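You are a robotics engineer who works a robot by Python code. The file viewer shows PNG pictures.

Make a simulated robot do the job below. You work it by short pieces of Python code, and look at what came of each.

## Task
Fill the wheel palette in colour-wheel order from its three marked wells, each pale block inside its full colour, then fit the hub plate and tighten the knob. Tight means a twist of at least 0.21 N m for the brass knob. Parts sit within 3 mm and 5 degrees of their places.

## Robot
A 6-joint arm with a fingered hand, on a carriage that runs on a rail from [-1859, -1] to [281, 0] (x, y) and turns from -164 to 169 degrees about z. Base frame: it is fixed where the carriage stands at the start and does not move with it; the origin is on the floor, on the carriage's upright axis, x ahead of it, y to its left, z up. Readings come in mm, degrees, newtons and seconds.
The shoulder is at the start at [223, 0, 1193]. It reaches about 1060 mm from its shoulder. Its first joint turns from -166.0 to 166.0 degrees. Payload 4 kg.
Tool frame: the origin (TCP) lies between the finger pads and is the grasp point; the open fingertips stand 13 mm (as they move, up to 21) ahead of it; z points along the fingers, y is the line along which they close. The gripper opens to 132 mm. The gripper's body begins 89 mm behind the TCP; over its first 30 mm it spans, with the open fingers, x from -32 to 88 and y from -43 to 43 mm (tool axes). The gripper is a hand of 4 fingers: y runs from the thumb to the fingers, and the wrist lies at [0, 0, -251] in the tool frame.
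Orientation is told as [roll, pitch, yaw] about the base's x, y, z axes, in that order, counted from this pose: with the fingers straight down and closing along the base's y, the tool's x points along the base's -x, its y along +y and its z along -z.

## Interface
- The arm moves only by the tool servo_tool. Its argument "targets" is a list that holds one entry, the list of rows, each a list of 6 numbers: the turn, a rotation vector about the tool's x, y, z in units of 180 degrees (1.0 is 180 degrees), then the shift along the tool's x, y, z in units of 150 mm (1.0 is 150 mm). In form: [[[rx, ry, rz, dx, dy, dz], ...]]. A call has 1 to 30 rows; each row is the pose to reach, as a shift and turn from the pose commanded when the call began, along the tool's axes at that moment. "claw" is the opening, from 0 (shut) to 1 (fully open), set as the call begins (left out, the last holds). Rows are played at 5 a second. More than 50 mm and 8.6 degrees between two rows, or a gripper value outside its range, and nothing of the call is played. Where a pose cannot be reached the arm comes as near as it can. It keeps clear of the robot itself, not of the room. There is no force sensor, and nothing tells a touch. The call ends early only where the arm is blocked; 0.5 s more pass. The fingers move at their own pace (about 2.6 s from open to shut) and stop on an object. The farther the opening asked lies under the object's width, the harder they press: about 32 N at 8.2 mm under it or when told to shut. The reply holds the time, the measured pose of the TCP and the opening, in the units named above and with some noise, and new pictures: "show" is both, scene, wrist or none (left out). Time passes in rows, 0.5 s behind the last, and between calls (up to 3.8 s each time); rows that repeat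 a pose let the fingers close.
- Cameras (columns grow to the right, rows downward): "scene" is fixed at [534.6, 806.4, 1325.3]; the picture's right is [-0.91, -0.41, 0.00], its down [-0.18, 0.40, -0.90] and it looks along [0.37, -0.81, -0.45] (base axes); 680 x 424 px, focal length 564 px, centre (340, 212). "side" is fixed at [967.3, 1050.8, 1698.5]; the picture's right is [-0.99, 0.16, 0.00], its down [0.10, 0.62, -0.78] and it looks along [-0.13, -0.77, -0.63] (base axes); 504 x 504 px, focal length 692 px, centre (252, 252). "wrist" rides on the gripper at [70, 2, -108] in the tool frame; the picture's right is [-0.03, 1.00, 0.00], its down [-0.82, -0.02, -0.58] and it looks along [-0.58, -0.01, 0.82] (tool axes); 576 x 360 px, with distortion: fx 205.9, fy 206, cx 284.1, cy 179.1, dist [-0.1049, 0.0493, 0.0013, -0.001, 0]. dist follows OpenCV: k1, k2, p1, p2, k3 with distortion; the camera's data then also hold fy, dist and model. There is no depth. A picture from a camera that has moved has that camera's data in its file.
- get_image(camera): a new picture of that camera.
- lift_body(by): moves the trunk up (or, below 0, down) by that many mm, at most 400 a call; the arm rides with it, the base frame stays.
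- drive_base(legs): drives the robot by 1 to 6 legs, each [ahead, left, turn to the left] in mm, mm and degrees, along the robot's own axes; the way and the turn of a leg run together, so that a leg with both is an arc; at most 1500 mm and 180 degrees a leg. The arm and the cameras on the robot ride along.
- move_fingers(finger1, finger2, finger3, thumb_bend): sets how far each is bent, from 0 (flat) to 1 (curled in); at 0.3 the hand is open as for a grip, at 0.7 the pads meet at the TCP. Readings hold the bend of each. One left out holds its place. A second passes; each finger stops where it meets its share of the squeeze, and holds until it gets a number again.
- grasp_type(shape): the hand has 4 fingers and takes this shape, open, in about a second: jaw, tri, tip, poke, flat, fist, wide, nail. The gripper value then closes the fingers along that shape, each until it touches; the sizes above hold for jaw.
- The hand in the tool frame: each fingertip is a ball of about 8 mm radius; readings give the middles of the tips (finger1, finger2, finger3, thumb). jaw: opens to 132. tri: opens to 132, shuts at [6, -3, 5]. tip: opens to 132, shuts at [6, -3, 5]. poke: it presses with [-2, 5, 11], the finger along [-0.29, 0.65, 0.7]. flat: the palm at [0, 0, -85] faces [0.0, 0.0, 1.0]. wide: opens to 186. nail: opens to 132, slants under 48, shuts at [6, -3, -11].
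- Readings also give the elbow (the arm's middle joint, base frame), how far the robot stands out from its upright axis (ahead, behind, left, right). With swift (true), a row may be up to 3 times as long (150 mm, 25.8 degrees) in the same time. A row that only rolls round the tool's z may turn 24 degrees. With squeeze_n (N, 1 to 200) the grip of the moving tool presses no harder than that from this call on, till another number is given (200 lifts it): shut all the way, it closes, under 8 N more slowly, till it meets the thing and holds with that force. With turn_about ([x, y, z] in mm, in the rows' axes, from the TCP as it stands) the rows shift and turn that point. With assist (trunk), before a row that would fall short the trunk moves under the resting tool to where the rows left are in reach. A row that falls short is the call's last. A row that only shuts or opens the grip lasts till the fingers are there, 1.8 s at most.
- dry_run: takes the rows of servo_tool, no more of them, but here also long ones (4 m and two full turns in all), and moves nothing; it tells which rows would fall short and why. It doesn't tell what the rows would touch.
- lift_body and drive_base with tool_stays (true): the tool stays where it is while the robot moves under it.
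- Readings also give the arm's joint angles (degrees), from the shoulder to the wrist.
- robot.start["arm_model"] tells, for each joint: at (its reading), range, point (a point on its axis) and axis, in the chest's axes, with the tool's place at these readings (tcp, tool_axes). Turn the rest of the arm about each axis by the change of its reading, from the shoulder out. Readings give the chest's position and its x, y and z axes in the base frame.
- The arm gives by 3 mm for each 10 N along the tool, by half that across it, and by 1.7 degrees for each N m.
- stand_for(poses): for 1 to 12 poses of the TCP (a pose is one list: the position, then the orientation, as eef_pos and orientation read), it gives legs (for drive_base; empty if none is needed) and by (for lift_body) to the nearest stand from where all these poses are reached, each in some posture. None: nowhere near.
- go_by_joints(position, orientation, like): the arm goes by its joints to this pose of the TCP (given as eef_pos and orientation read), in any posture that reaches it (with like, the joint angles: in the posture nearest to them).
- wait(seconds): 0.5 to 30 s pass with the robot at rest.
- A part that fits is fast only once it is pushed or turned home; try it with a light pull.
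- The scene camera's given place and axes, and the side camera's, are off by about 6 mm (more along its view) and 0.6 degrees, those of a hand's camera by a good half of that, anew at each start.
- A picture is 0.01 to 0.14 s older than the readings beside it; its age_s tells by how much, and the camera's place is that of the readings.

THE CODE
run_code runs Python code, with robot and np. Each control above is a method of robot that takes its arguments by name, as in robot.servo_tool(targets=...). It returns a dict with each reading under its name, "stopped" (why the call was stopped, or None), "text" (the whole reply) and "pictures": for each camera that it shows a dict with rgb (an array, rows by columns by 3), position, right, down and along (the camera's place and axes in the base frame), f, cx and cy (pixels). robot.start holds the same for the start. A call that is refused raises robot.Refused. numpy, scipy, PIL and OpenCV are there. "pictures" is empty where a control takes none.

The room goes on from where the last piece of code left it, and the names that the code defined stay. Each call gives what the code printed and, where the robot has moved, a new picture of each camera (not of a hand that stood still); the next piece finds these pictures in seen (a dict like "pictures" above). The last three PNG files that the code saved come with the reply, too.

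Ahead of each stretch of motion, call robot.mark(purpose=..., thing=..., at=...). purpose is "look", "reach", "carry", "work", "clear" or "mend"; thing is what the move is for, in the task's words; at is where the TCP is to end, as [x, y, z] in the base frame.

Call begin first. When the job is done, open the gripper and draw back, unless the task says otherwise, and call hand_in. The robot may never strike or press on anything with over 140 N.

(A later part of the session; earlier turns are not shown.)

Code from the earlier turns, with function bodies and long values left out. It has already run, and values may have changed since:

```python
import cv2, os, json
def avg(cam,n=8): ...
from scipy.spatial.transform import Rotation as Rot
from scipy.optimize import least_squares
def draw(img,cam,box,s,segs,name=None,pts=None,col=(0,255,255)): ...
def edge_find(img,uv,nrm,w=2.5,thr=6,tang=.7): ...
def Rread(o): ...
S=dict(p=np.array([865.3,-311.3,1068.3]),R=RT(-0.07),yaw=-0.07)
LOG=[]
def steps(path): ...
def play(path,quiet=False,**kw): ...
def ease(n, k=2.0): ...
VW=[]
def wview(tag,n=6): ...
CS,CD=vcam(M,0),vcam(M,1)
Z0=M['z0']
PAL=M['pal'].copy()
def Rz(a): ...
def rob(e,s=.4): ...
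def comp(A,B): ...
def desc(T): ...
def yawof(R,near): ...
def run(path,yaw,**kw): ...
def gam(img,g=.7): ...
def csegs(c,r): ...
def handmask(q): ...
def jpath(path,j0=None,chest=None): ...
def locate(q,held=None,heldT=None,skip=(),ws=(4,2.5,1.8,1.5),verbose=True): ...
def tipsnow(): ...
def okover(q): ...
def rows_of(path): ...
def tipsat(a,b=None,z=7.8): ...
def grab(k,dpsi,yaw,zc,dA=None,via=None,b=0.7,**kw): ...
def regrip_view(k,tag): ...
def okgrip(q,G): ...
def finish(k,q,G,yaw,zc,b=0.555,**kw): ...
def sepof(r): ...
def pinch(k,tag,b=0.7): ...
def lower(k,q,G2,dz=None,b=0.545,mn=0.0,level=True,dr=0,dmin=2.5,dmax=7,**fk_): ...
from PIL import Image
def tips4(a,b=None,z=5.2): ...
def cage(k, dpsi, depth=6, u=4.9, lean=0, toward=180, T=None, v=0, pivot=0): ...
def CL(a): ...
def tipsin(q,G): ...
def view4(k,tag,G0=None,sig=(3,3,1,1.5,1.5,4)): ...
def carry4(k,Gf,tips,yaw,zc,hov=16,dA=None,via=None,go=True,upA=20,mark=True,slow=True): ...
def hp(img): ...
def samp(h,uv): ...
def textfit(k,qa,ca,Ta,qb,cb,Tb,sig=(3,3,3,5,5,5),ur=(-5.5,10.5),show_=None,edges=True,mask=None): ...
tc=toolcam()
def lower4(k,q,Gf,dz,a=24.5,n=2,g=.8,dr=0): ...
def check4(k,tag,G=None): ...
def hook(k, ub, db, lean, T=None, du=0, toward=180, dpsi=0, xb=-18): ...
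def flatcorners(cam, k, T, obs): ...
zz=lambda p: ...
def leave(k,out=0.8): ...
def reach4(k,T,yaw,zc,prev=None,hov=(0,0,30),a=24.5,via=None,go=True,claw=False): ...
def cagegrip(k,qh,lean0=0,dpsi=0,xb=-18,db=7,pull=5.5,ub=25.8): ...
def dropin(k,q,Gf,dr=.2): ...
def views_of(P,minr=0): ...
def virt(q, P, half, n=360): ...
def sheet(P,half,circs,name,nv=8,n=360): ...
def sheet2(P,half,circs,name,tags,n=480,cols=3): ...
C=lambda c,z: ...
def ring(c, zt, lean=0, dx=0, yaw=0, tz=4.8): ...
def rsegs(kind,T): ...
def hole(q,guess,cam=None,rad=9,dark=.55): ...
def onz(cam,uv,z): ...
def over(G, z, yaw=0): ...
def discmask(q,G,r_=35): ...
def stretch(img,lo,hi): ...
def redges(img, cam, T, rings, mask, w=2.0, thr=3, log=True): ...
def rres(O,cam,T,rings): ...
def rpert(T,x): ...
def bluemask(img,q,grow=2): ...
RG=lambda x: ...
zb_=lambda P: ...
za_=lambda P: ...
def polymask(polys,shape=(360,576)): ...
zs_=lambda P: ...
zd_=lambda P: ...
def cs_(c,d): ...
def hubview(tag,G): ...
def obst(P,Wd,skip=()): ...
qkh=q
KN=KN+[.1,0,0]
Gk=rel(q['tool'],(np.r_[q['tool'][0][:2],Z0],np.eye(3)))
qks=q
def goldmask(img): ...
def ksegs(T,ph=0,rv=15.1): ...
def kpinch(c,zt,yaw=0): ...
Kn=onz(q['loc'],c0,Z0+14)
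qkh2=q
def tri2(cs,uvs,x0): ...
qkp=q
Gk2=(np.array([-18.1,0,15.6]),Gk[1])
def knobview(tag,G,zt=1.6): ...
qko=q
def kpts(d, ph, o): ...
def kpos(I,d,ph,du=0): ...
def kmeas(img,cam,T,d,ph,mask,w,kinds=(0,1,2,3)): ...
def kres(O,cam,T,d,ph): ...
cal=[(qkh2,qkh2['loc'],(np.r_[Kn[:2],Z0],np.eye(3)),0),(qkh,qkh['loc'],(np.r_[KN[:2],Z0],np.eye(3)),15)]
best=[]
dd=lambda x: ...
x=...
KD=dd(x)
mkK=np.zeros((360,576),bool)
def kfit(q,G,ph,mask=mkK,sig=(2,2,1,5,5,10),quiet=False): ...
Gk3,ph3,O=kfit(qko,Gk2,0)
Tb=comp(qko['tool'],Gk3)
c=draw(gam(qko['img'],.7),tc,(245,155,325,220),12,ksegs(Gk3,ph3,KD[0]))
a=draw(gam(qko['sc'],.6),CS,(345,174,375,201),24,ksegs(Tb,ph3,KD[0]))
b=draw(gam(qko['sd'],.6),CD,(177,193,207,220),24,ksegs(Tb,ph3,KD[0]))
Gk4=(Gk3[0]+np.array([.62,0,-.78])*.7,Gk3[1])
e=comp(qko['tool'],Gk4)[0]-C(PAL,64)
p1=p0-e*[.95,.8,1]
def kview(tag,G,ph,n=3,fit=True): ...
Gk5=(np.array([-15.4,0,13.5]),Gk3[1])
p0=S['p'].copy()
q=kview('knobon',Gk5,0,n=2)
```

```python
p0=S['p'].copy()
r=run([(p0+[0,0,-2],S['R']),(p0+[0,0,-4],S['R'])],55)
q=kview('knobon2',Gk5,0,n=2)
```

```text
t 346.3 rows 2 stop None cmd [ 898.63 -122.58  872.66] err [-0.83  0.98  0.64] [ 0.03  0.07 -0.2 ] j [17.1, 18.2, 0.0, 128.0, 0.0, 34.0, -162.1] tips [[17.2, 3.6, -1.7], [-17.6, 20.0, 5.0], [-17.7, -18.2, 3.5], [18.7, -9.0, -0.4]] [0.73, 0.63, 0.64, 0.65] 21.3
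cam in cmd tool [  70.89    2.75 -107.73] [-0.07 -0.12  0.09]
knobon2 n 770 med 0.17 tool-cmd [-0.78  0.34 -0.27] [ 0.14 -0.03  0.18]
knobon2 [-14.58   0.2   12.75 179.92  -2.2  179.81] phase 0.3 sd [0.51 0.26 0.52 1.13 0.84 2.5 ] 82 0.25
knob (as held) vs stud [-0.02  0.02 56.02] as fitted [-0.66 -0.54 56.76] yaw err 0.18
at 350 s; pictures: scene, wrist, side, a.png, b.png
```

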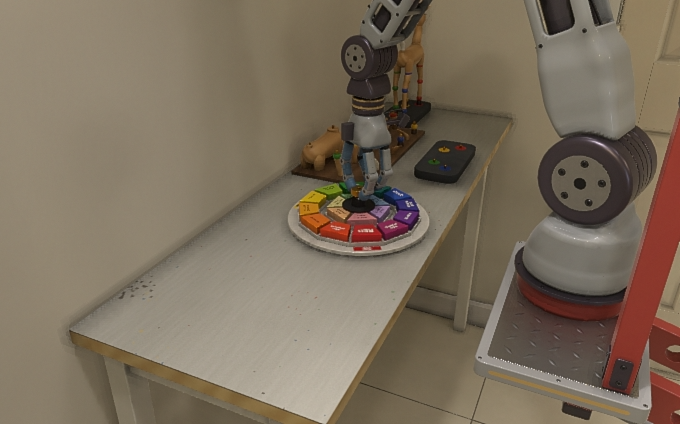

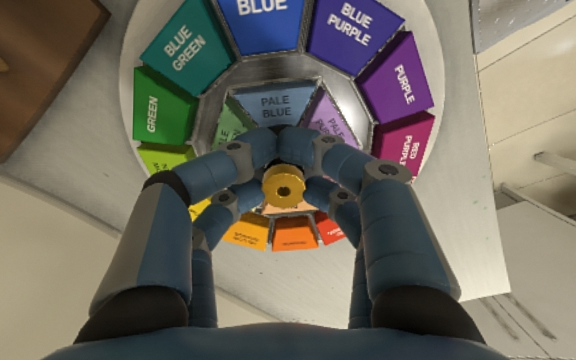

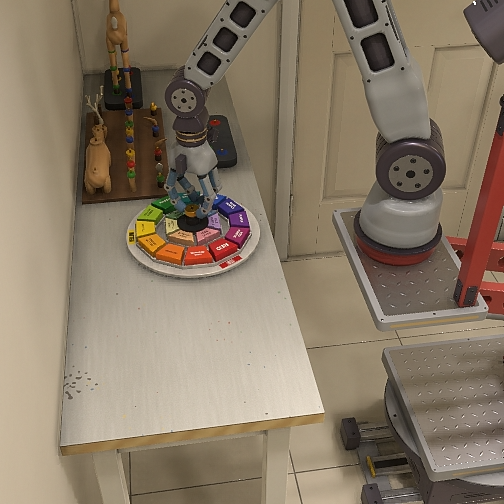

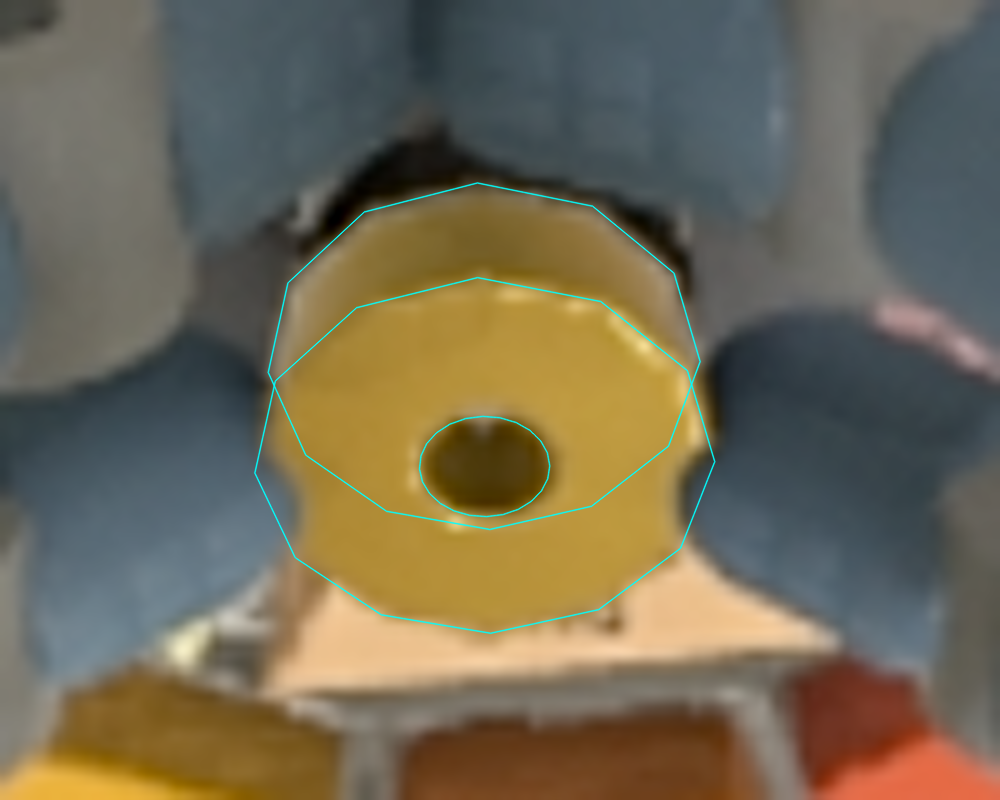

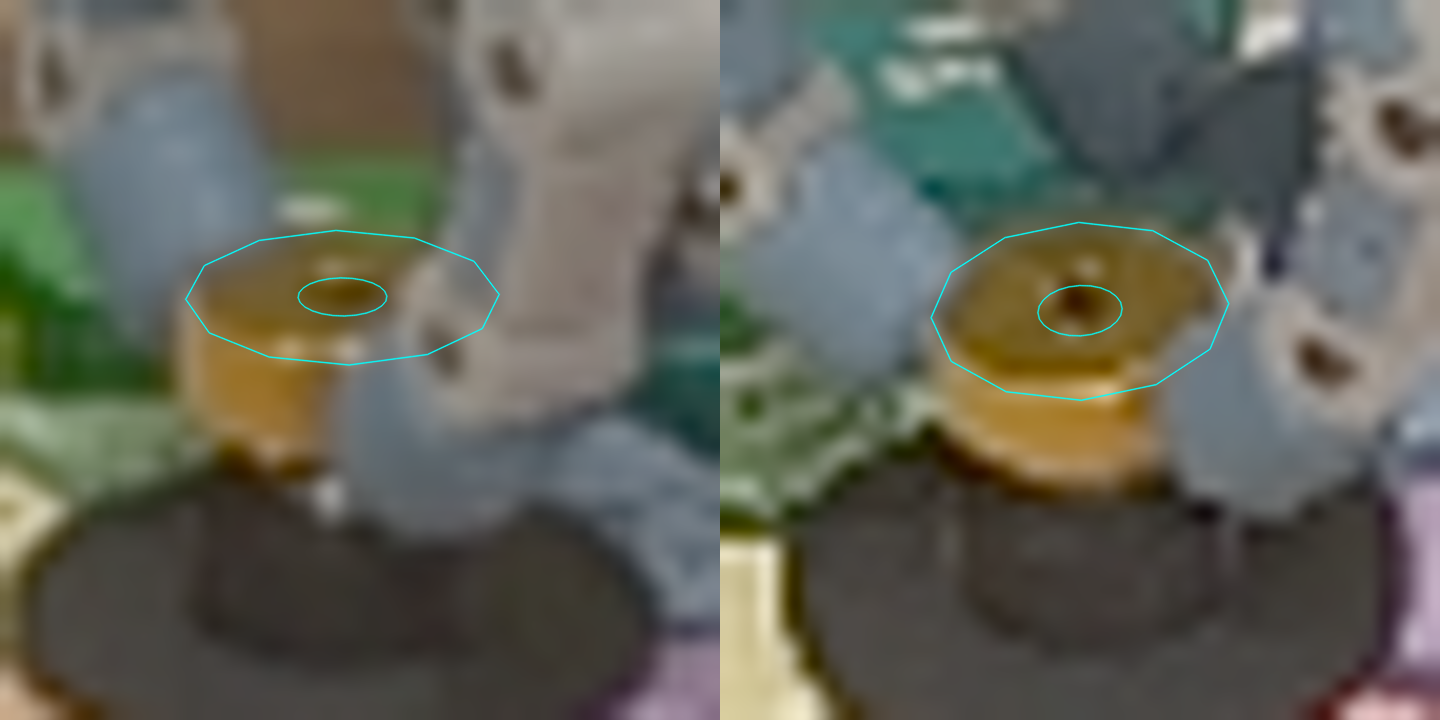

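```python
p0=S['p'].copy()
r=run([(p0+[0,0,-1.5],S['R']),(p0+[0,0,-2.5],S['R'])],55)
q=kview('knobon3',Gk5,0,n=2)
```

```text
t 353.2 rows 2 stop None cmd [ 898.63 -122.58  870.16] err [-0.93  0.48  0.94] [ 0.2  -0.04 -0.2 ] j [17.2, 18.3, 0.0, 128.0, 0.2, 33.9, -162.3] tips [[17.2, 3.6, -1.7], [-18.2, 19.8, 3.8], [-17.7, -18.2, 3.5], [18.7, -9.0, -0.4]] [0.73, 0.63, 0.64, 0.65] 21.3
cam in cmd tool [  71.96    3.23 -109.73] [-0.1  -0.19  0.11]
knobon3 n 772 med 0.16 tool-cmd [-0.54  0.5   1.4 ] [ 0.2  -0.09  0.17]
knobon3 [ -15.14    0.33   12.57 -179.84   -1.39  179.8 ] phase -1.9 sd [0.57 0.25 0.57 1.08 0.81 2.6 ] 86 0.3
knob (as held) vs stud [ 0.23  0.18 55.21] as fitted [-0.19  0.16 56.14] yaw err 0.17
at 357 s; pictures: scene, wrist, side, a.png, b.png
```

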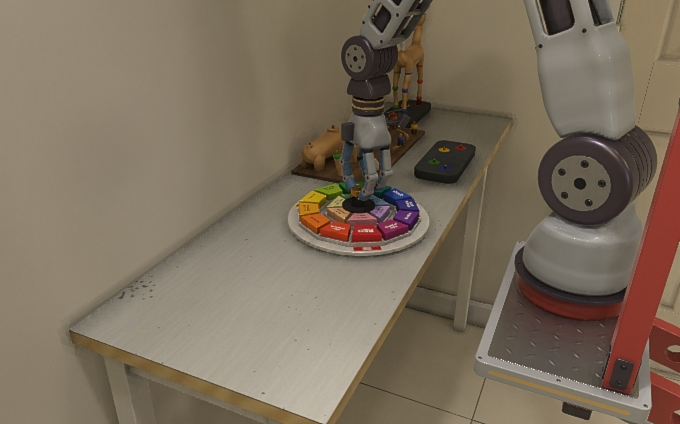

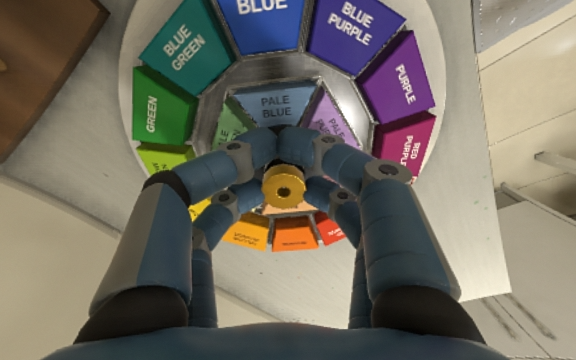

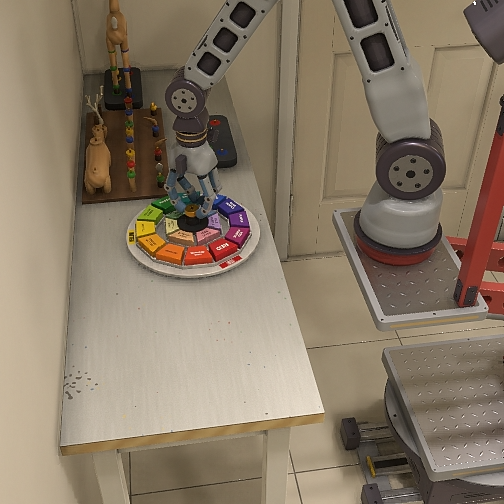

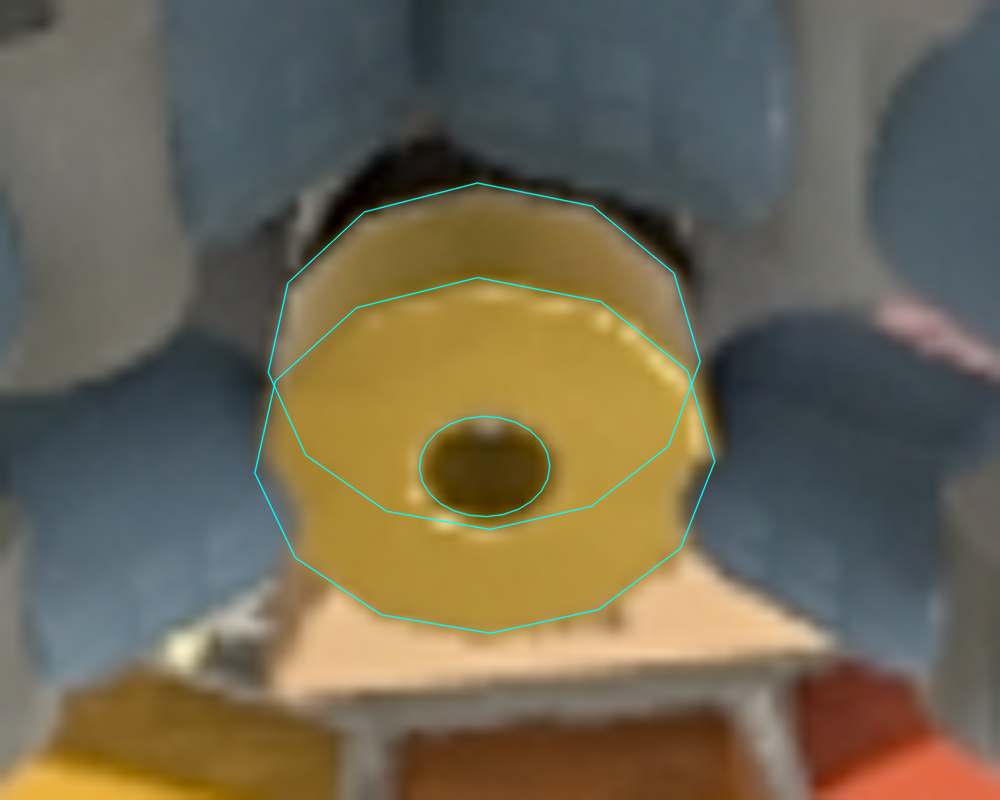

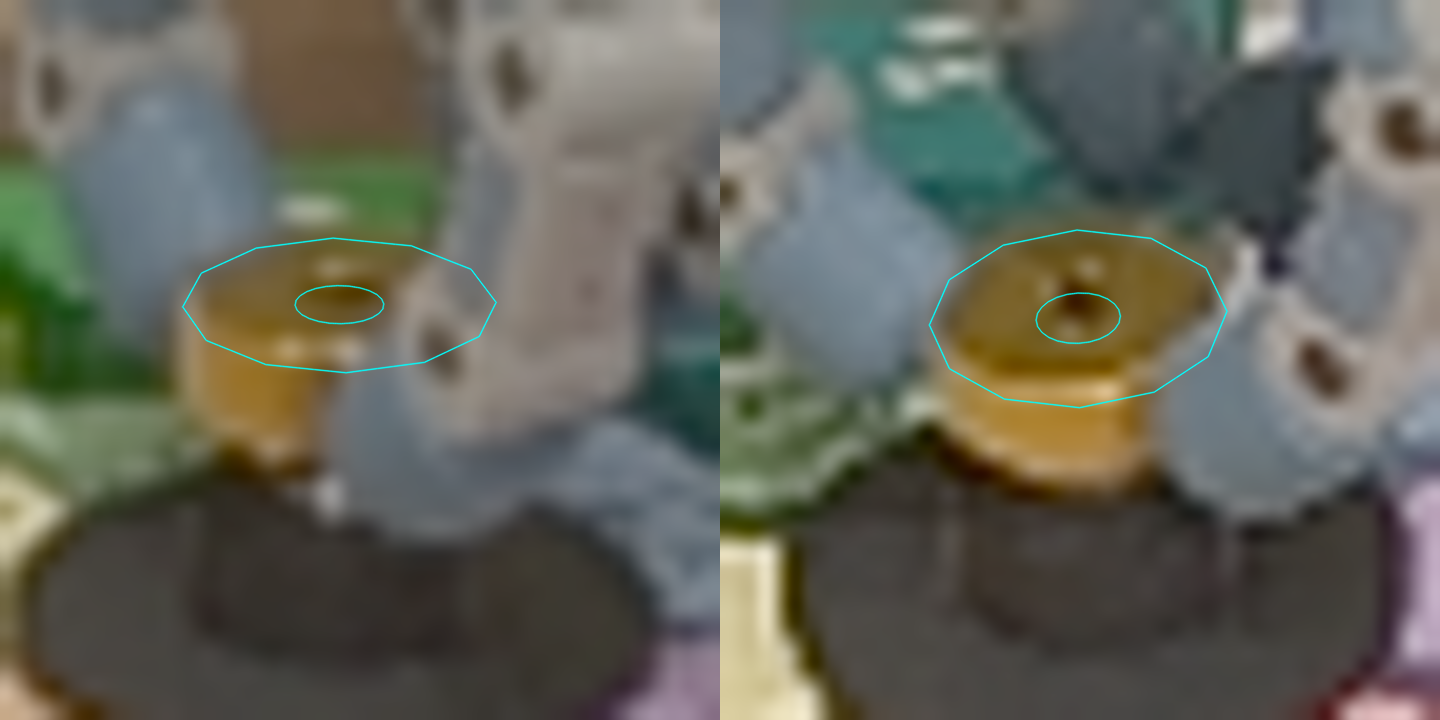

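```python
qk0=q
def turn(deg,dz,step,K,**kw):
    # clockwise by deg about the point K (tool frame), sinking by dz
    n=int(np.ceil(abs(deg)/step))+1; e=ease(n,1.2)
    while np.diff(np.r_[0,e]).max()*abs(deg)>step: n+=1; e=ease(n,1.2)
    assert n<=30,n
    K=np.r_[K[:2],0.]; ax=S['p']+S['R']@K; path=[(ax-Rz(-deg*s)@S['R']@K-[0,0,dz*s],Rz(-deg*s)@S['R']) for s in e]
    J=jpath(path); print('rows',n,'j7',J[0,6].round(),J[-1,6].round()); assert np.abs(J[:,6]).max()<169
    rows=[[0,0,float(deg*s/180),0,0,float(dz*s/150)] for s in e]
    if np.abs(K).max()>0: kw['turn_about']=[float(v) for v in K]
    r=robot.servo_tool(targets=[rows],**kw)
    S['p'],S['R']=path[-1]; S['yaw']=S['yaw']-deg
    LOG.append((S['p'].copy(),S['R'].copy(),{k:v for k,v in r.items() if k!='pictures'}))
    print('t',r['clock'],'stop',r['stopped'],'cmd',S['p'],'yaw',round(S['yaw'],1),'err',np.array(r['eef_pos'])-S['p'],np.degrees(Rot.from_matrix(Rread(r['orientation'])@S['R'].T).as_rotvec()),'j',r['joint angles'],'tips',r['fingertips'],r['width'])
    return r
print(S['yaw'],yawof(S['R'],55))
KA=np.array([-15.3,.2,0]); ax=S['p']+S['R']@KA
robot.mark(purpose='work',thing='brass knob',at=[float(v) for v in ax-Rz(-318)@S['R']@KA])
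try:
    r=turn(318,.4,11.6,KA)
    q=kview('knobt1',Gk5,0,n=2)
except robot.Refused as e: print('refused',e)
```

```text
55 54.89999994288421
rows 29 j7 -156.0 156.0
refused row 2 steps farther than a row can; nothing moved
at 359 s; pictures: scene, wrist, side
```

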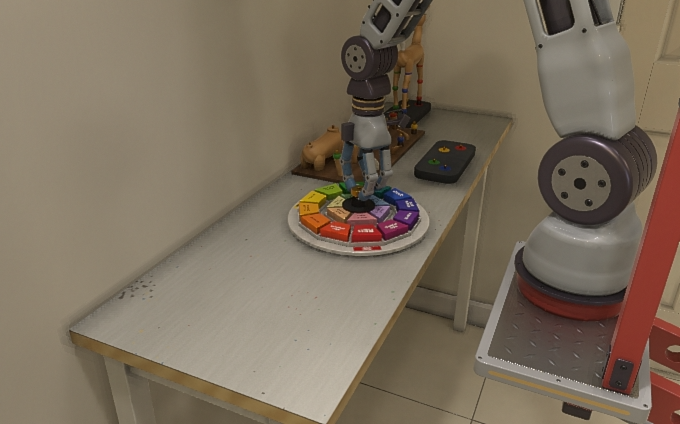

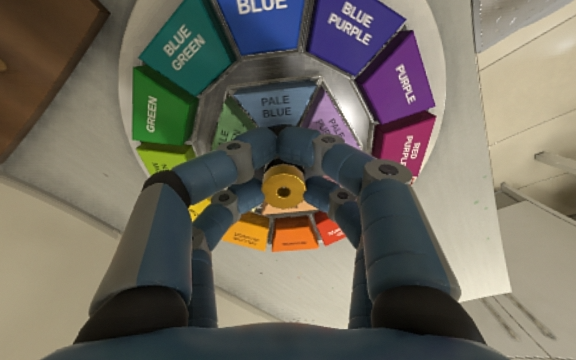

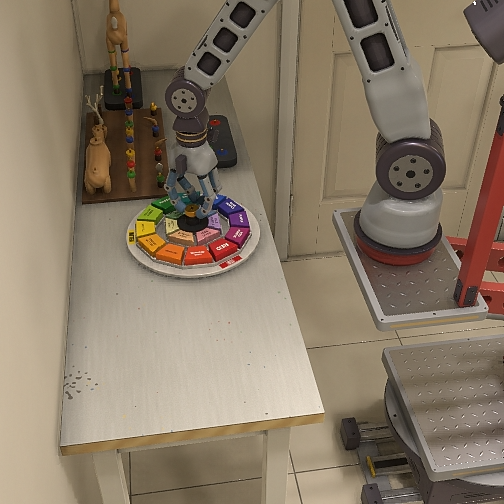

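```python
r=turn(160,.2,8.45,KA)
q=kview('knobt1',Gk5,0,n=2)
```

```text
rows 20 j7 -158.0 2.0
t 365.3 stop None cmd [911.06 -95.12 869.96] yaw -105 err [-1.26  0.12  0.74] [-0.36  0.53  0.2 ] j [12.8, 18.9, 0.0, 127.3, -0.7, 34.1, 2.6] tips [[17.2, 3.6, -1.7], [-17.9, 18.3, 3.7], [-17.7, -18.2, 3.5], [18.7, -9.0, -0.4]] 21.9
cam in cmd tool [  70.05    0.99 -108.04] [ 0.34 -0.44 -0.19]
knobt1 n 750 med 0.18 tool-cmd [-1.1  -0.76  0.24] [-0.22  0.38  0.2 ]
knobt1 [-15.3    0.1   12.85 179.44  -2.04 179.81] phase -1.1 sd [0.61 0.27 0.59 1.08 0.96 2.88] 82 0.35
knob (as held) vs stud [-0.72 -1.21 53.88] as fitted [-0.59 -1.14 54.52] yaw err 0.2
at 369 s; pictures: scene, wrist, side, a.png, b.png
```

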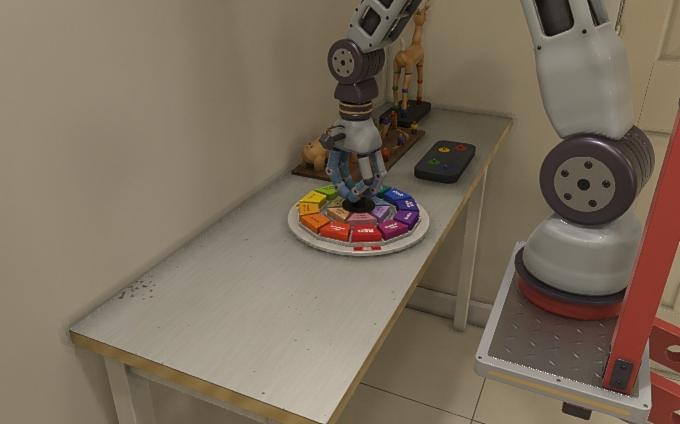

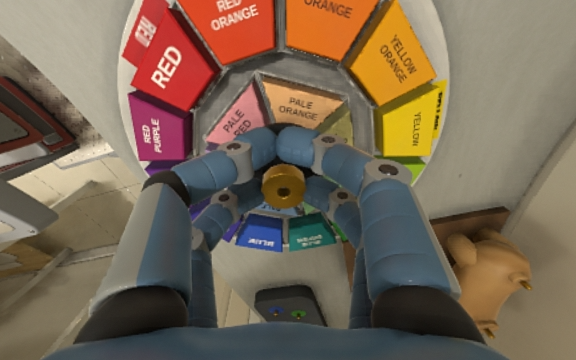

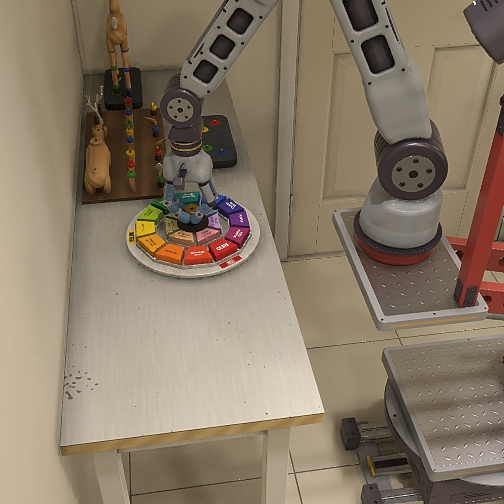

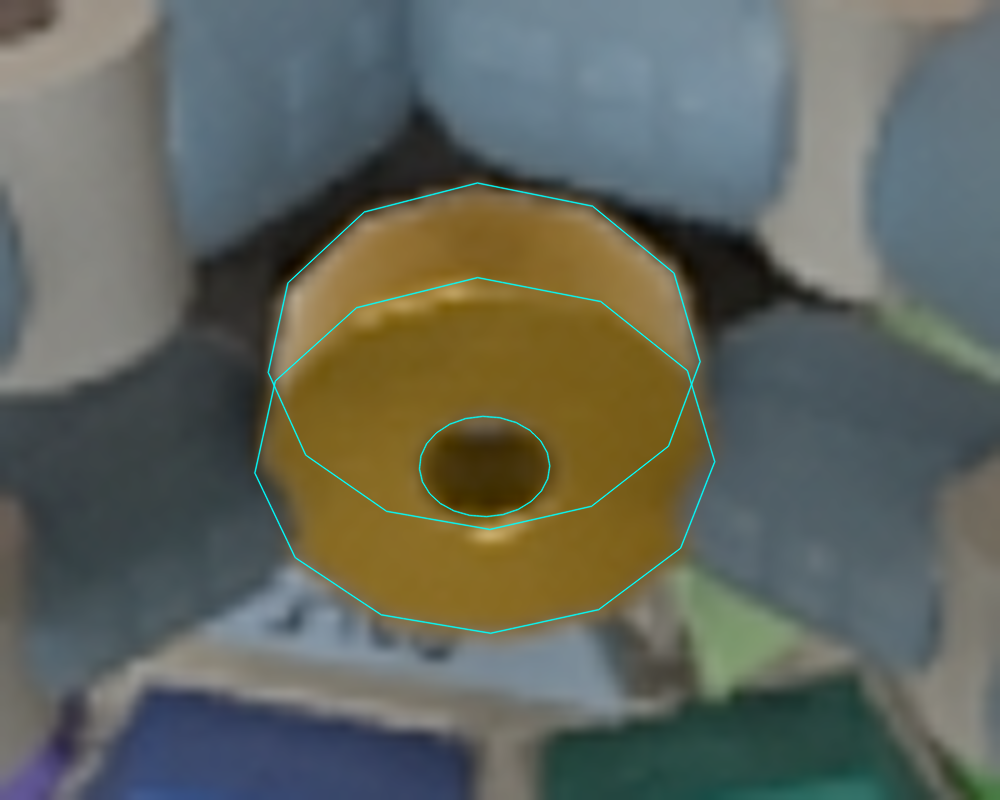

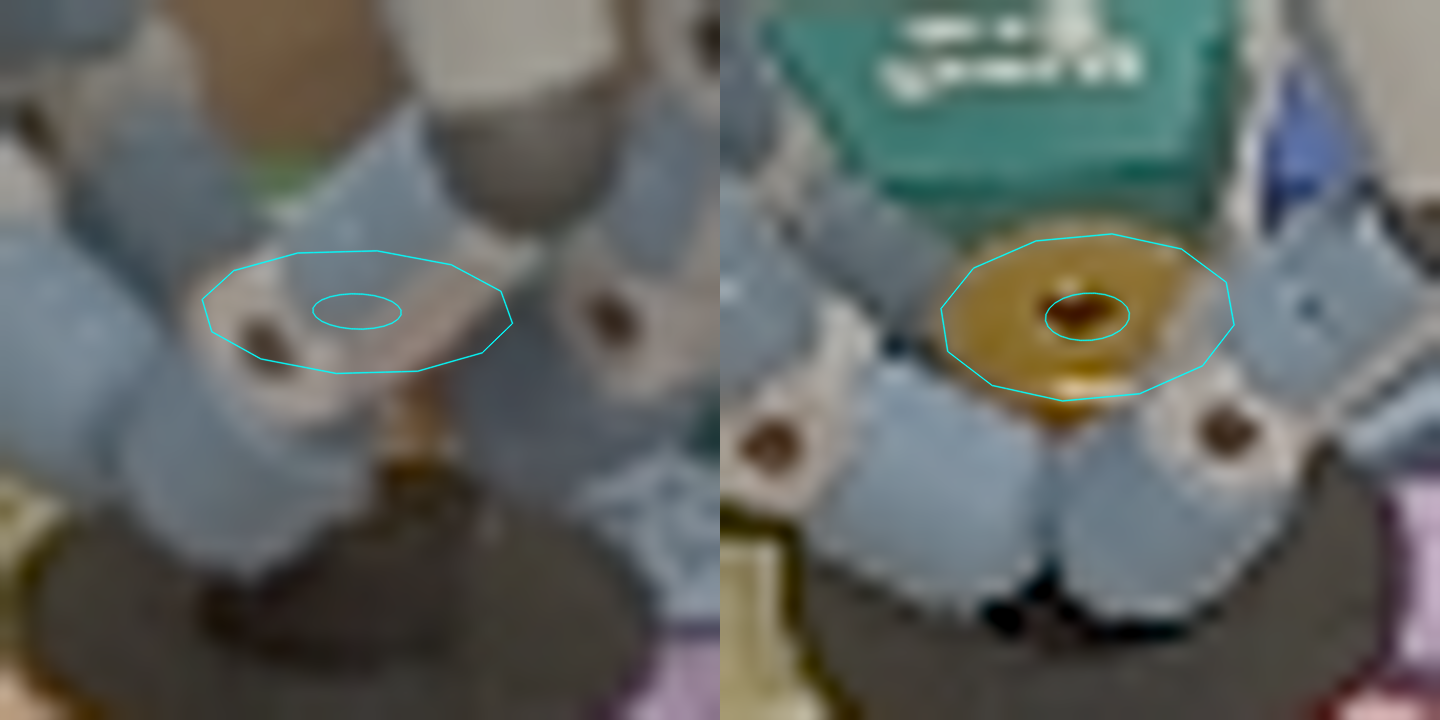

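```python
qk1=q
r=turn(160,.6,8.45,np.array([-14.9,.2,0]))
q=kview('knobt2',Gk5,0,n=3)
```

```text
rows 20 j7 6.0 158.0
t 375.9 stop None cmd [ 908.84 -124.39  869.36] yaw -265 err [-0.74  1.19 -0.26] [ 0.19 -0.01 -0.2 ] j [16.9, 19.5, 0.0, 126.5, 0.1, 34.2, 158.2] tips [[17.2, 3.6, -1.7], [-17.9, 18.3, 3.7], [-17.7, -18.2, 3.5], [18.7, -9.0, -0.4]] 21.8
cam in cmd tool [  69.1     3.57 -107.33] [-0.08 -0.24  0.2 ]
knobt2 n 672 med 0.17 tool-cmd [-0.94  0.83 -0.14] [0.18 0.07 0.16]
knobt2 [-14.68   0.23  13.09 179.32  -3.47 179.82] phase 2.3 sd [0.59 0.28 0.58 1.13 0.75 2.61] 84 0.43
knob (as held) vs stud [-0.16  1.39 52.86] as fitted [-0.33  0.65 53.27] yaw err 0.16
at 381 s; pictures: scene, wrist, side, a.png, b.png
```

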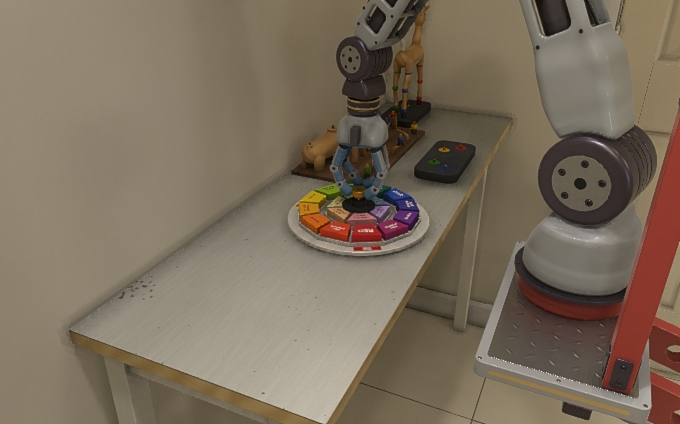

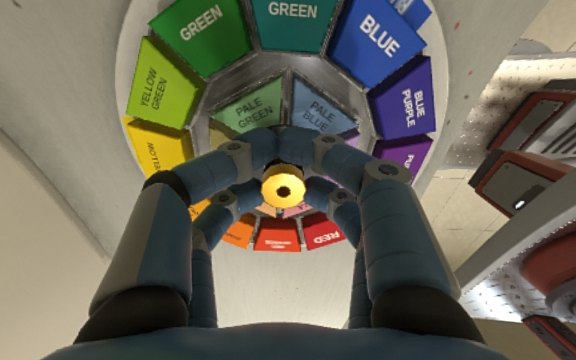

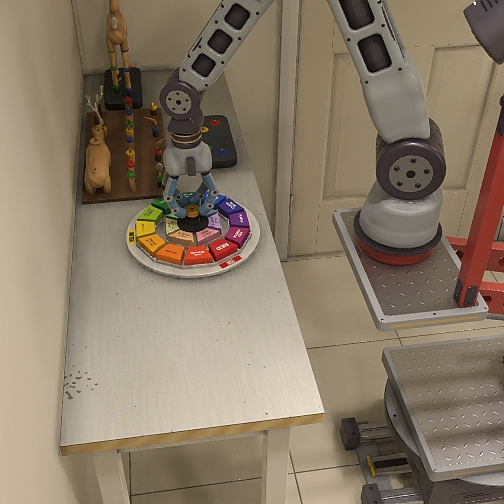

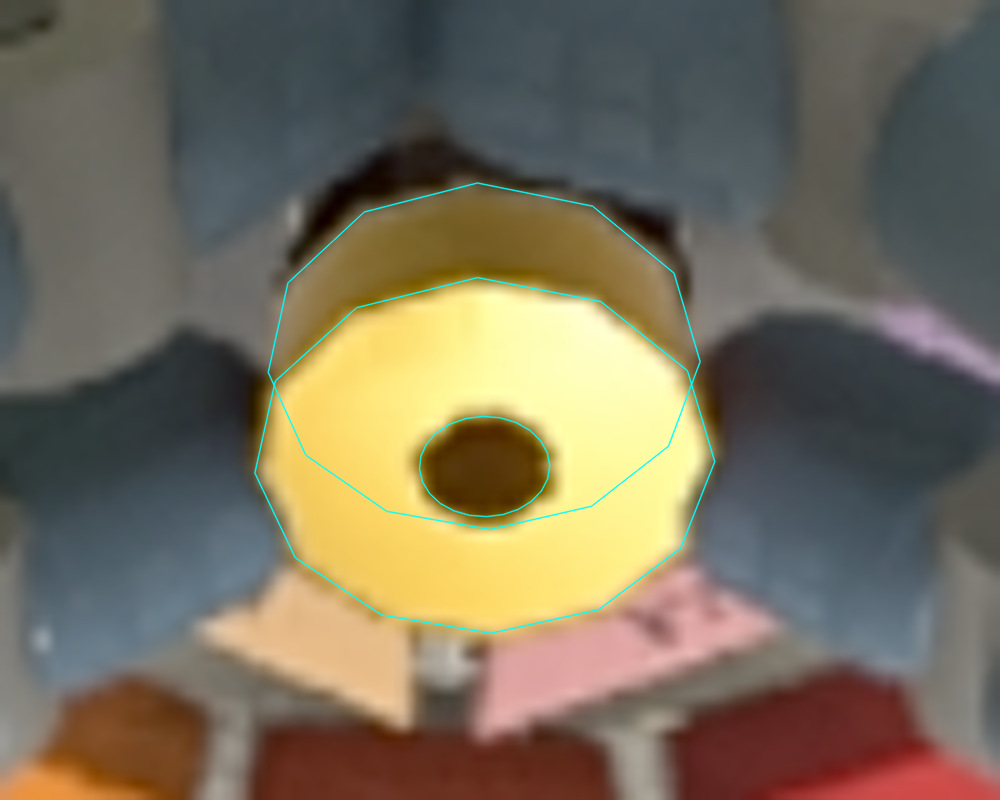

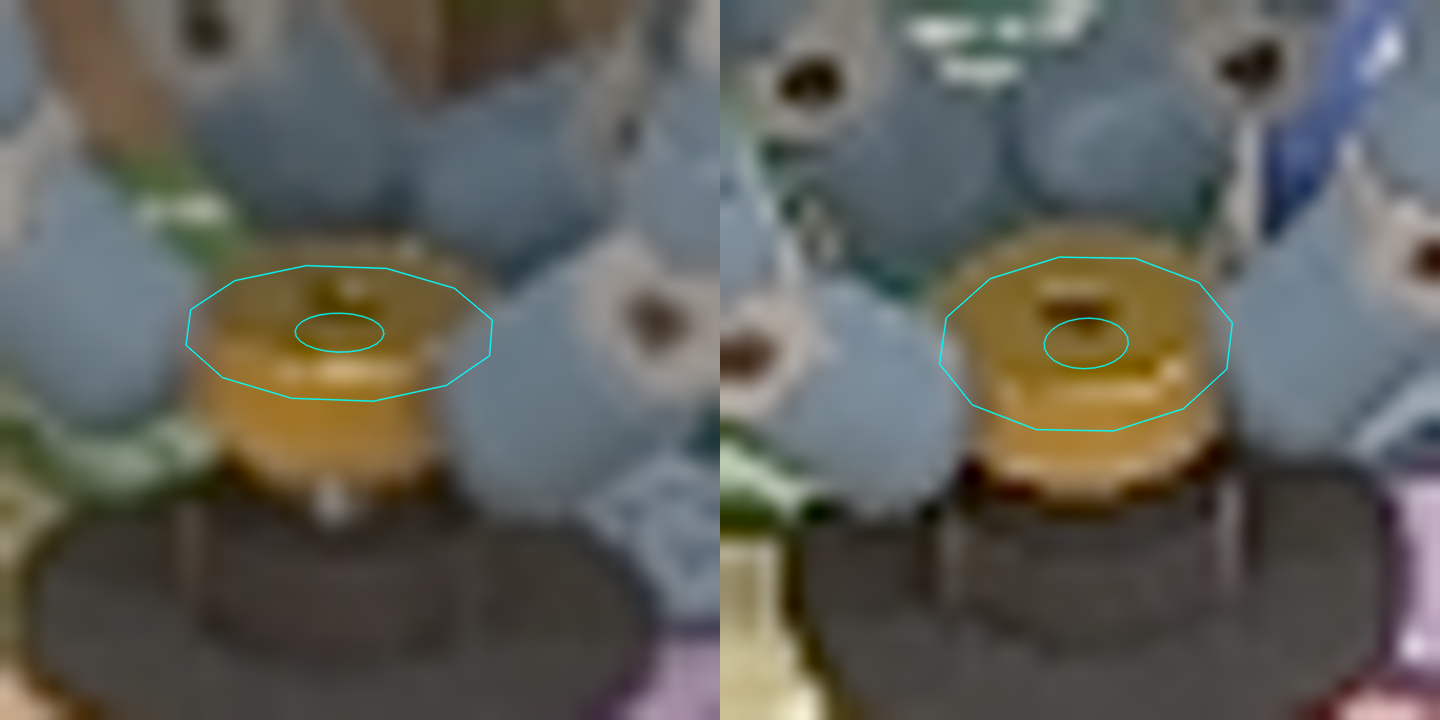

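```python
qk2=q
def kheight(q,z0=55,ph0=0,mask=mkK,free=.25):
    c=q['loc']; yw=yawof(q['tool'][1],S['yaw']); best=None
    for z in np.arange(z0-3,z0+3.1,1.5):
        x=np.array([0,0,z,0,0,ph0]); T0=(C(PAL,0),Rz(yw))
        for w in(2,1.4):
            O=kmeas(q['img'],c,rpert(T0,x),KD,x[5],mask,w); s=least_squares(lambda x:np.r_[rob(kres(O,c,rpert(T0,x),KD,x[5])),x[:2]/free,x[3:5]/.7,(x[5]-ph0)/15],x); x=s.x
        e=np.abs(kres(O,c,rpert(T0,x),KD,x[5])); sc_=np.minimum(e,.8).mean()
        if best is None or sc_<best[0]: best=(sc_,x,len(e))
    print(q['tag'],'z',best[1][2].round(2),'xy',best[1][:2].round(2),'phase in tool',best[1][5].round(1),'res',best[0].round(2),best[2],'tool z',(q['tool'][0][2]-Z0).round(2)); return best[1]
for t in('knobon2','knobon3','knobt1','knobt2'):
    v=[v for v in VW if v['tag']==t][-1]; kheight(v)
T=[]
for t in('knobon','knobon2','knobon3','knobt1','knobt2'):
    v=[v for v in VW if v['tag']==t][-1]; segs=csegs(C(PAL,70),15)+csegs(C(PAL,70),4.2)
    T.append(np.vstack([draw(gam(v['sc'],.6),CS,(347,180,371,204),13,segs),draw(gam(v['sd'],.6),CD,(180,199,204,223),13,segs)]))
Image.fromarray(np.hstack(T)).save('a.png')
```

```text
knobon2 z 55.62 xy [-0.02  0.07] phase in tool -2.0 res 0.28 48 tool z 69.51
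knobon3 z 56.44 xy [-0.07  0.09] phase in tool -1.6 res 0.38 78 tool z 68.67
knobt1 z 56.11 xy [-0.03 -0.05] phase in tool 2.4 res 0.32 78 tool z 67.32
knobt2 z 54.3 xy [-0.02  0.03] phase in tool 3.5 res 0.33 64 tool z 66.33
at 381 s; pictures: a.png
```

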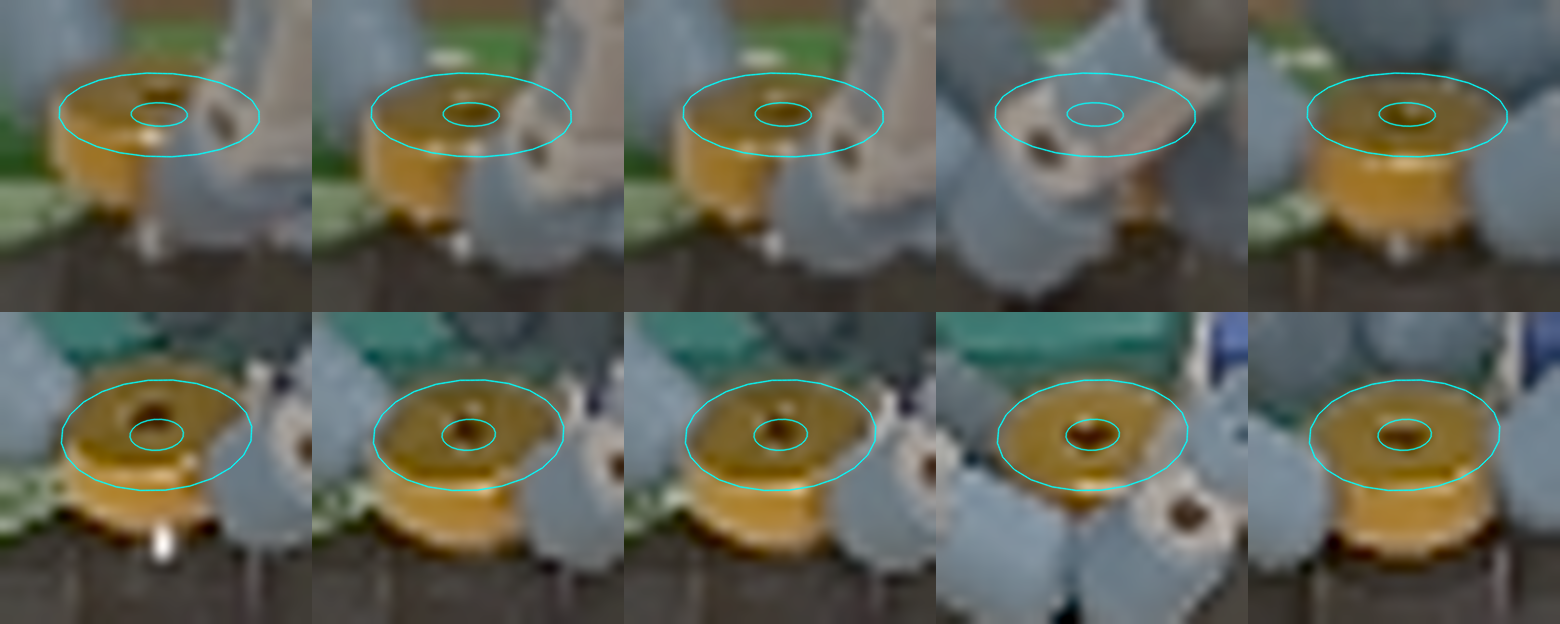

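```python
import inspect
for q in VW[-12:]:
    if 'tool' in q: print(q['tag'],'cmd',(q['cmd'][0]-C(PAL,0)).round(1),'yaw',round(yawof(q['cmd'][1],0),1),'off',(q['tool'][0]-q['cmd'][0]).round(2),np.degrees(Rot.from_matrix(q['tool'][1]@q['cmd'][1].T).as_rotvec()).round(2))
for p,R,r in LOG[-10:]: print(r['clock'],(p-C(PAL,0)).round(1),r['fingertips'],r['width'],r['bend'])
print(mkK.shape,mkK.mean())
print(LOG[-1][2]['text'])
```

```text
knobset cmd [185.4 -75.2  16.3] yaw -0.1 off [-0.31  0.95 -1.17] [ 0.08 -0.2  -0.05]
knobhover2 cmd [166.2 -97.   34.8] yaw -0.1 off [-0.89  0.1  -1.3 ] [ 0.06 -0.15  0.02]
knobpinch cmd [164.5 -94.4  16. ] yaw -0.1 off [-0.87  0.58 -0.07] [ 0.03 -0.29  0.05]
knobover cmd [-10.1 -14.6  84.1] yaw 54.9 off [-0.16 -0.38 -0.88] [ 0.08 -0.05  0.14]
knobnear cmd [ -8.9 -13.1  78.8] yaw 54.9 off [-1.    0.38 -1.42] [ 0.06 -0.03  0.16]
knobon cmd [ -8.  -13.   73.8] yaw 54.9 off [-0.82  0.34 -0.91] [ 0.1  -0.01  0.16]
knobon2 cmd [ -8.  -13.   69.8] yaw 54.9 off [-0.78  0.34 -0.27] [ 0.14 -0.03  0.18]
knobon3 cmd [ -8.  -13.   67.3] yaw 54.9 off [-0.54  0.5   1.4 ] [ 0.2  -0.09  0.17]
knobt1 cmd [ 4.4 14.5 67.1] yaw -105.1 off [-1.1  -0.76  0.24] [-0.22  0.38  0.2 ]
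knobt2 cmd [  2.2 -14.8  66.5] yaw 94.9 off [-0.94  0.83 -0.14] [0.18 0.07 0.16]
298.9 [164.5 -94.4  16. ] [[18.4, 27.0, 5.3], [-17.9, 28.8, 5.4], [-17.8, -28.0, 5.4], [17.5, -27.5, 4.8]] 39.3 [0.58, 0.58, 0.58, 0.58]
304.3 [164.5 -94.4  16. ] [[17.2, 3.6, -1.7], [-17.6, 20.0, 5.0], [-17.8, -20.4, 5.4], [18.7, -9.0, -0.4]] 21.2 [0.73, 0.63, 0.63, 0.65]
309.2 [163.6 -91.2  25.2] [[17.2, 3.6, -1.7], [-17.6, 20.0, 5.0], [-17.8, -20.4, 5.4], [18.7, -9.0, -0.4]] 21.2 [0.73, 0.63, 0.63, 0.65]
314.4 [-10.1 -14.6  84.1] [[17.2, 3.6, -1.7], [-17.6, 20.0, 5.0], [-18.2, -18.9, 5.8], [18.7, -9.0, -0.4]] 21.2 [0.73, 0.63, 0.63, 0.65]
330.9 [ -8.9 -13.1  78.8] [[17.2, 3.6, -1.7], [-17.6, 20.0, 5.0], [-18.2, -18.9, 5.8], [18.7, -9.0, -0.4]] 21.2 [0.73, 0.63, 0.63, 0.65]
339.2 [ -8.  -13.   73.8] [[17.2, 3.6, -1.7], [-17.6, 20.0, 5.0], [-18.2, -18.9, 5.8], [18.7, -9.0, -0.4]] 21.2 [0.73, 0.63, 0.63, 0.65]
346.3 [ -8.  -13.   69.8] [[17.2, 3.6, -1.7], [-17.6, 20.0, 5.0], [-17.7, -18.2, 3.5], [18.7, -9.0, -0.4]] 21.3 [0.73, 0.63, 0.64, 0.65]
353.2 [ -8.  -13.   67.3] [[17.2, 3.6, -1.7], [-18.2, 19.8, 3.8], [-17.7, -18.2, 3.5], [18.7, -9.0, -0.4]] 21.3 [0.73, 0.63, 0.64, 0.65]
365.3 [ 4.4 14.5 67.1] [[17.2, 3.6, -1.7], [-17.9, 18.3, 3.7], [-17.7, -18.2, 3.5], [18.7, -9.0, -0.4]] 21.9 [0.73, 0.64, 0.64, 0.65]
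375.9 [  2.2 -14.8  66.5] [[17.2, 3.6, -1.7], [-17.9, 18.3, 3.7], [-17.7, -18.2, 3.5], [18.7, -9.0, -0.4]] 21.8 [0.73, 0.64, 0.64, 0.65]
(360, 576) 0.041743827160493824
clock: 375.9
eef_pos: [908.1, -123.2, 869.1]
orientation: [0.1, -0.1, 94.7]
width: 21.8
shape: wide
bend: [0.73, 0.64, 0.64, 0.65]
fingertips: [[17.2, 3.6, -1.7], [-17.9, 18.3, 3.7], [-17.7, -18.2, 3.5], [18.7, -9.0, -0.4]]
joint angles: [16.9, 19.5, 0.0, 126.5, 0.1, 34.2, 158.2]
elbow: [675.5, -52.8, 1409.6]
joints allow a turn about the tool's z of: [10.0, -330.0]
trunk travel left (down, up): [-338.0, 290.0]
robot x, y, heading: [202.4, -1.4, -0.0]
stands out: [768.0, 2289.0, 248.0, 238.0]
chest position: [504.2, 0.2, 1023.5]
chest axes: [[1.0, -0.0012, 0.0001], [0.0012, 1.0, -0.0001], [-0.0001, 0.0001, 1.0]]
at 381 s; pictures: none, as the robot has not moved
```

```python
AX=np.array([PAL[0]+.85,PAL[1]-.5])
def rollprof(deg,vmax=23.5,lead=(8,16),tail=(14,6)):
    rest=abs(deg)-sum(lead)-sum(tail); n=int(np.ceil(rest/vmax))
    return np.sign(deg)*np.cumsum(list(lead)+[rest/n]*n+list(tail))
def go_rows(path,yaw,**kw):
    J=jpath(path); assert np.abs(J[:,6]).max()<169,J[:,6]
    r=play(path,**kw); S['yaw']=yaw; assert not r['stopped'],r['text']; return r
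# release, shift onto the axis in the first rows, then pure roll
p0,R0_=S['p'].copy(),S['R'].copy(); p1=np.r_[AX,Z0+69.5]
ang=rollprof(320,lead=(2,5,8,16)); print(ang)
d=p0-p1; sh=[.25,.7,1.]
path=[(p0,R0_)]+[(p1+(Rz(a)@d)*(1-(sh[i] if i<3 else 1)),Rz(a)@R0_) for i,a in enumerate(ang)]
print(np.round(steps(path),1).T); print(jpath(path)[:,6].round())
print([rows_of(path)[i] for i in (0,3,8,-1)])
robot.mark(purpose='work',thing='brass knob',at=[float(v) for v in p1])
r=go_rows(path,55,claw=CL(25),squeeze_n=8)
q=kview('k2a',(np.array([0,0,13.3]),Gk5[1]),0,2) if False else None
```

```text
[  2.     7.    15.    31.    53.42  75.83  98.25 120.67 143.08 165.5  187.92 210.33 232.75 255.17 277.58 300.   314.   320.  ]
[[ 0.   3.7  6.6  4.4  0.   0.   0.   0.   0.   0.   0.   0.   0.   0.   0.   0.   0.   0.   0. ]
 [ 0.   2.   5.   8.  16.  22.4 22.4 22.4 22.4 22.4 22.4 22.4 22.4 22.4 22.4 22.4 22.4 14.   6. ]]
[ 158.  157.  153.  145.  129.  107.   84.   62.   39.   17.   -6.  -28.  -51.  -73.  -96. -118. -140. -154. -160.]
[[0.0, 0.0, 0.0, 0.0, 0.0, 0.0], [0.00012529071496347242, 0.00017860175744695877, -0.0833330477547379, -0.09568582563984669, 0.000708900094533501, -0.02030947810574103], [0.0010078941959283782, 0.0014367519154622008, -0.6703680730492247, -0.09568582563984669, 0.000708900094533501, -0.02030947810574103], [-0.00033410857323592667, -0.0004762713531918905, 0.22222146067930118, -0.09568582563984669, 0.000708900094533501, -0.02030947810574103]]
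t 386.8 rows 19 stop None cmd [ 907.52 -110.09  872.38] err [ 0.28 -0.21 -0.98] [0.12 0.37 0.1 ] j [15.1, 18.9, 0.0, 126.9, 0.0, 34.6, -160.0] tips [[18.3, 25.3, 5.6], [-18.2, 24.5, 5.9], [-18.3, -24.4, 5.0], [18.3, -24.7, 4.7]] [0.6, 0.6, 0.6, 0.6] 33.8
at 387 s; pictures: scene, wrist, side
```

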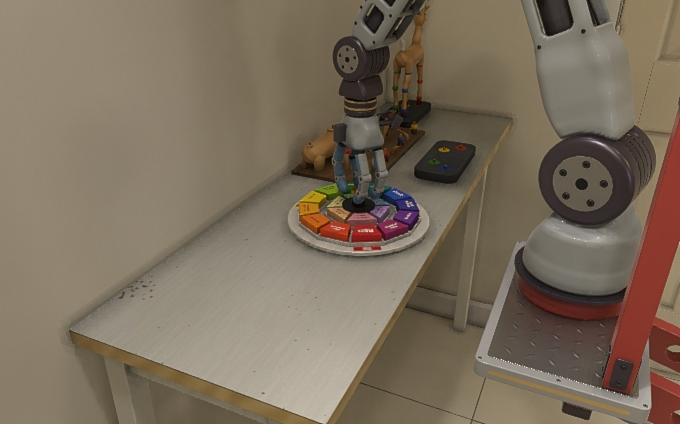

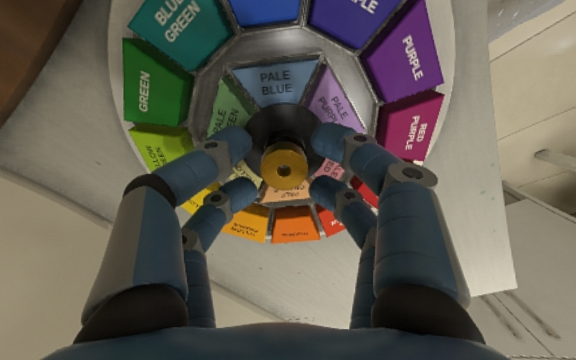

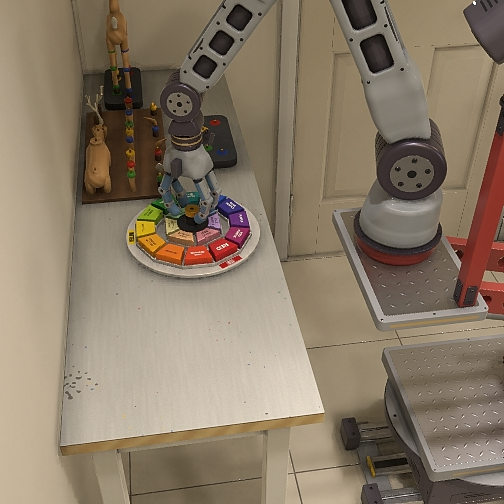

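```python
def kv(tag,z0,ph0=None,n=4,mask=None,save=True):
    q=wview(tag,n); q['mask']=handmask(q); mk=q['mask'].astype(np.uint8)
    u=tc.proj(np.array([[0,0,3.]]))[0]; cv2.circle(mk,(int(u[0]),int(u[1])+2),30,1,-1); hm=q['mask'].copy(); q['mask']=mk>0; c=locate(q)
    q['yawerr']=np.degrees(Rot.from_matrix(q['tool'][1]@q['cmd'][1].T).as_rotvec())[2]
    xs=[kheight(q,z0,p,hm if mask is None else mask) for p in ([0,10,20] if ph0 is None else [ph0])]
    x=xs[0]; q['kx']=xs; yw=yawof(q['tool'][1],S['yaw']); T=rpert((C(PAL,0),Rz(yw)),x)
    a=draw(gam(q['img'],.7),c,(244,130,324,210),9,[]); b=draw(gam(q['img'],.7),c,(244,130,324,210),9,ksegs(T,x[5],KD[0])); Image.fromarray(np.hstack([a,b])).save('a.png')
    return q
q=kv('k2a',55)
```

```text
cam in cmd tool [  70.74    3.08 -109.01] [-0.34 -0.04 -0.05]
k2a n 679 med 0.18 tool-cmd [-0.3   0.36 -0.32] [0.07 0.12 0.26]
k2a z 55.42 xy [-0.09  0.22] phase in tool 0.1 res 0.36 81 tool z 69.18
k2a z 55.32 xy [-0.08  0.24] phase in tool 12.3 res 0.34 92 tool z 69.18
k2a z 55.34 xy [-0.04  0.24] phase in tool 15.9 res 0.34 97 tool z 69.18
at 387 s; pictures: a.png
```

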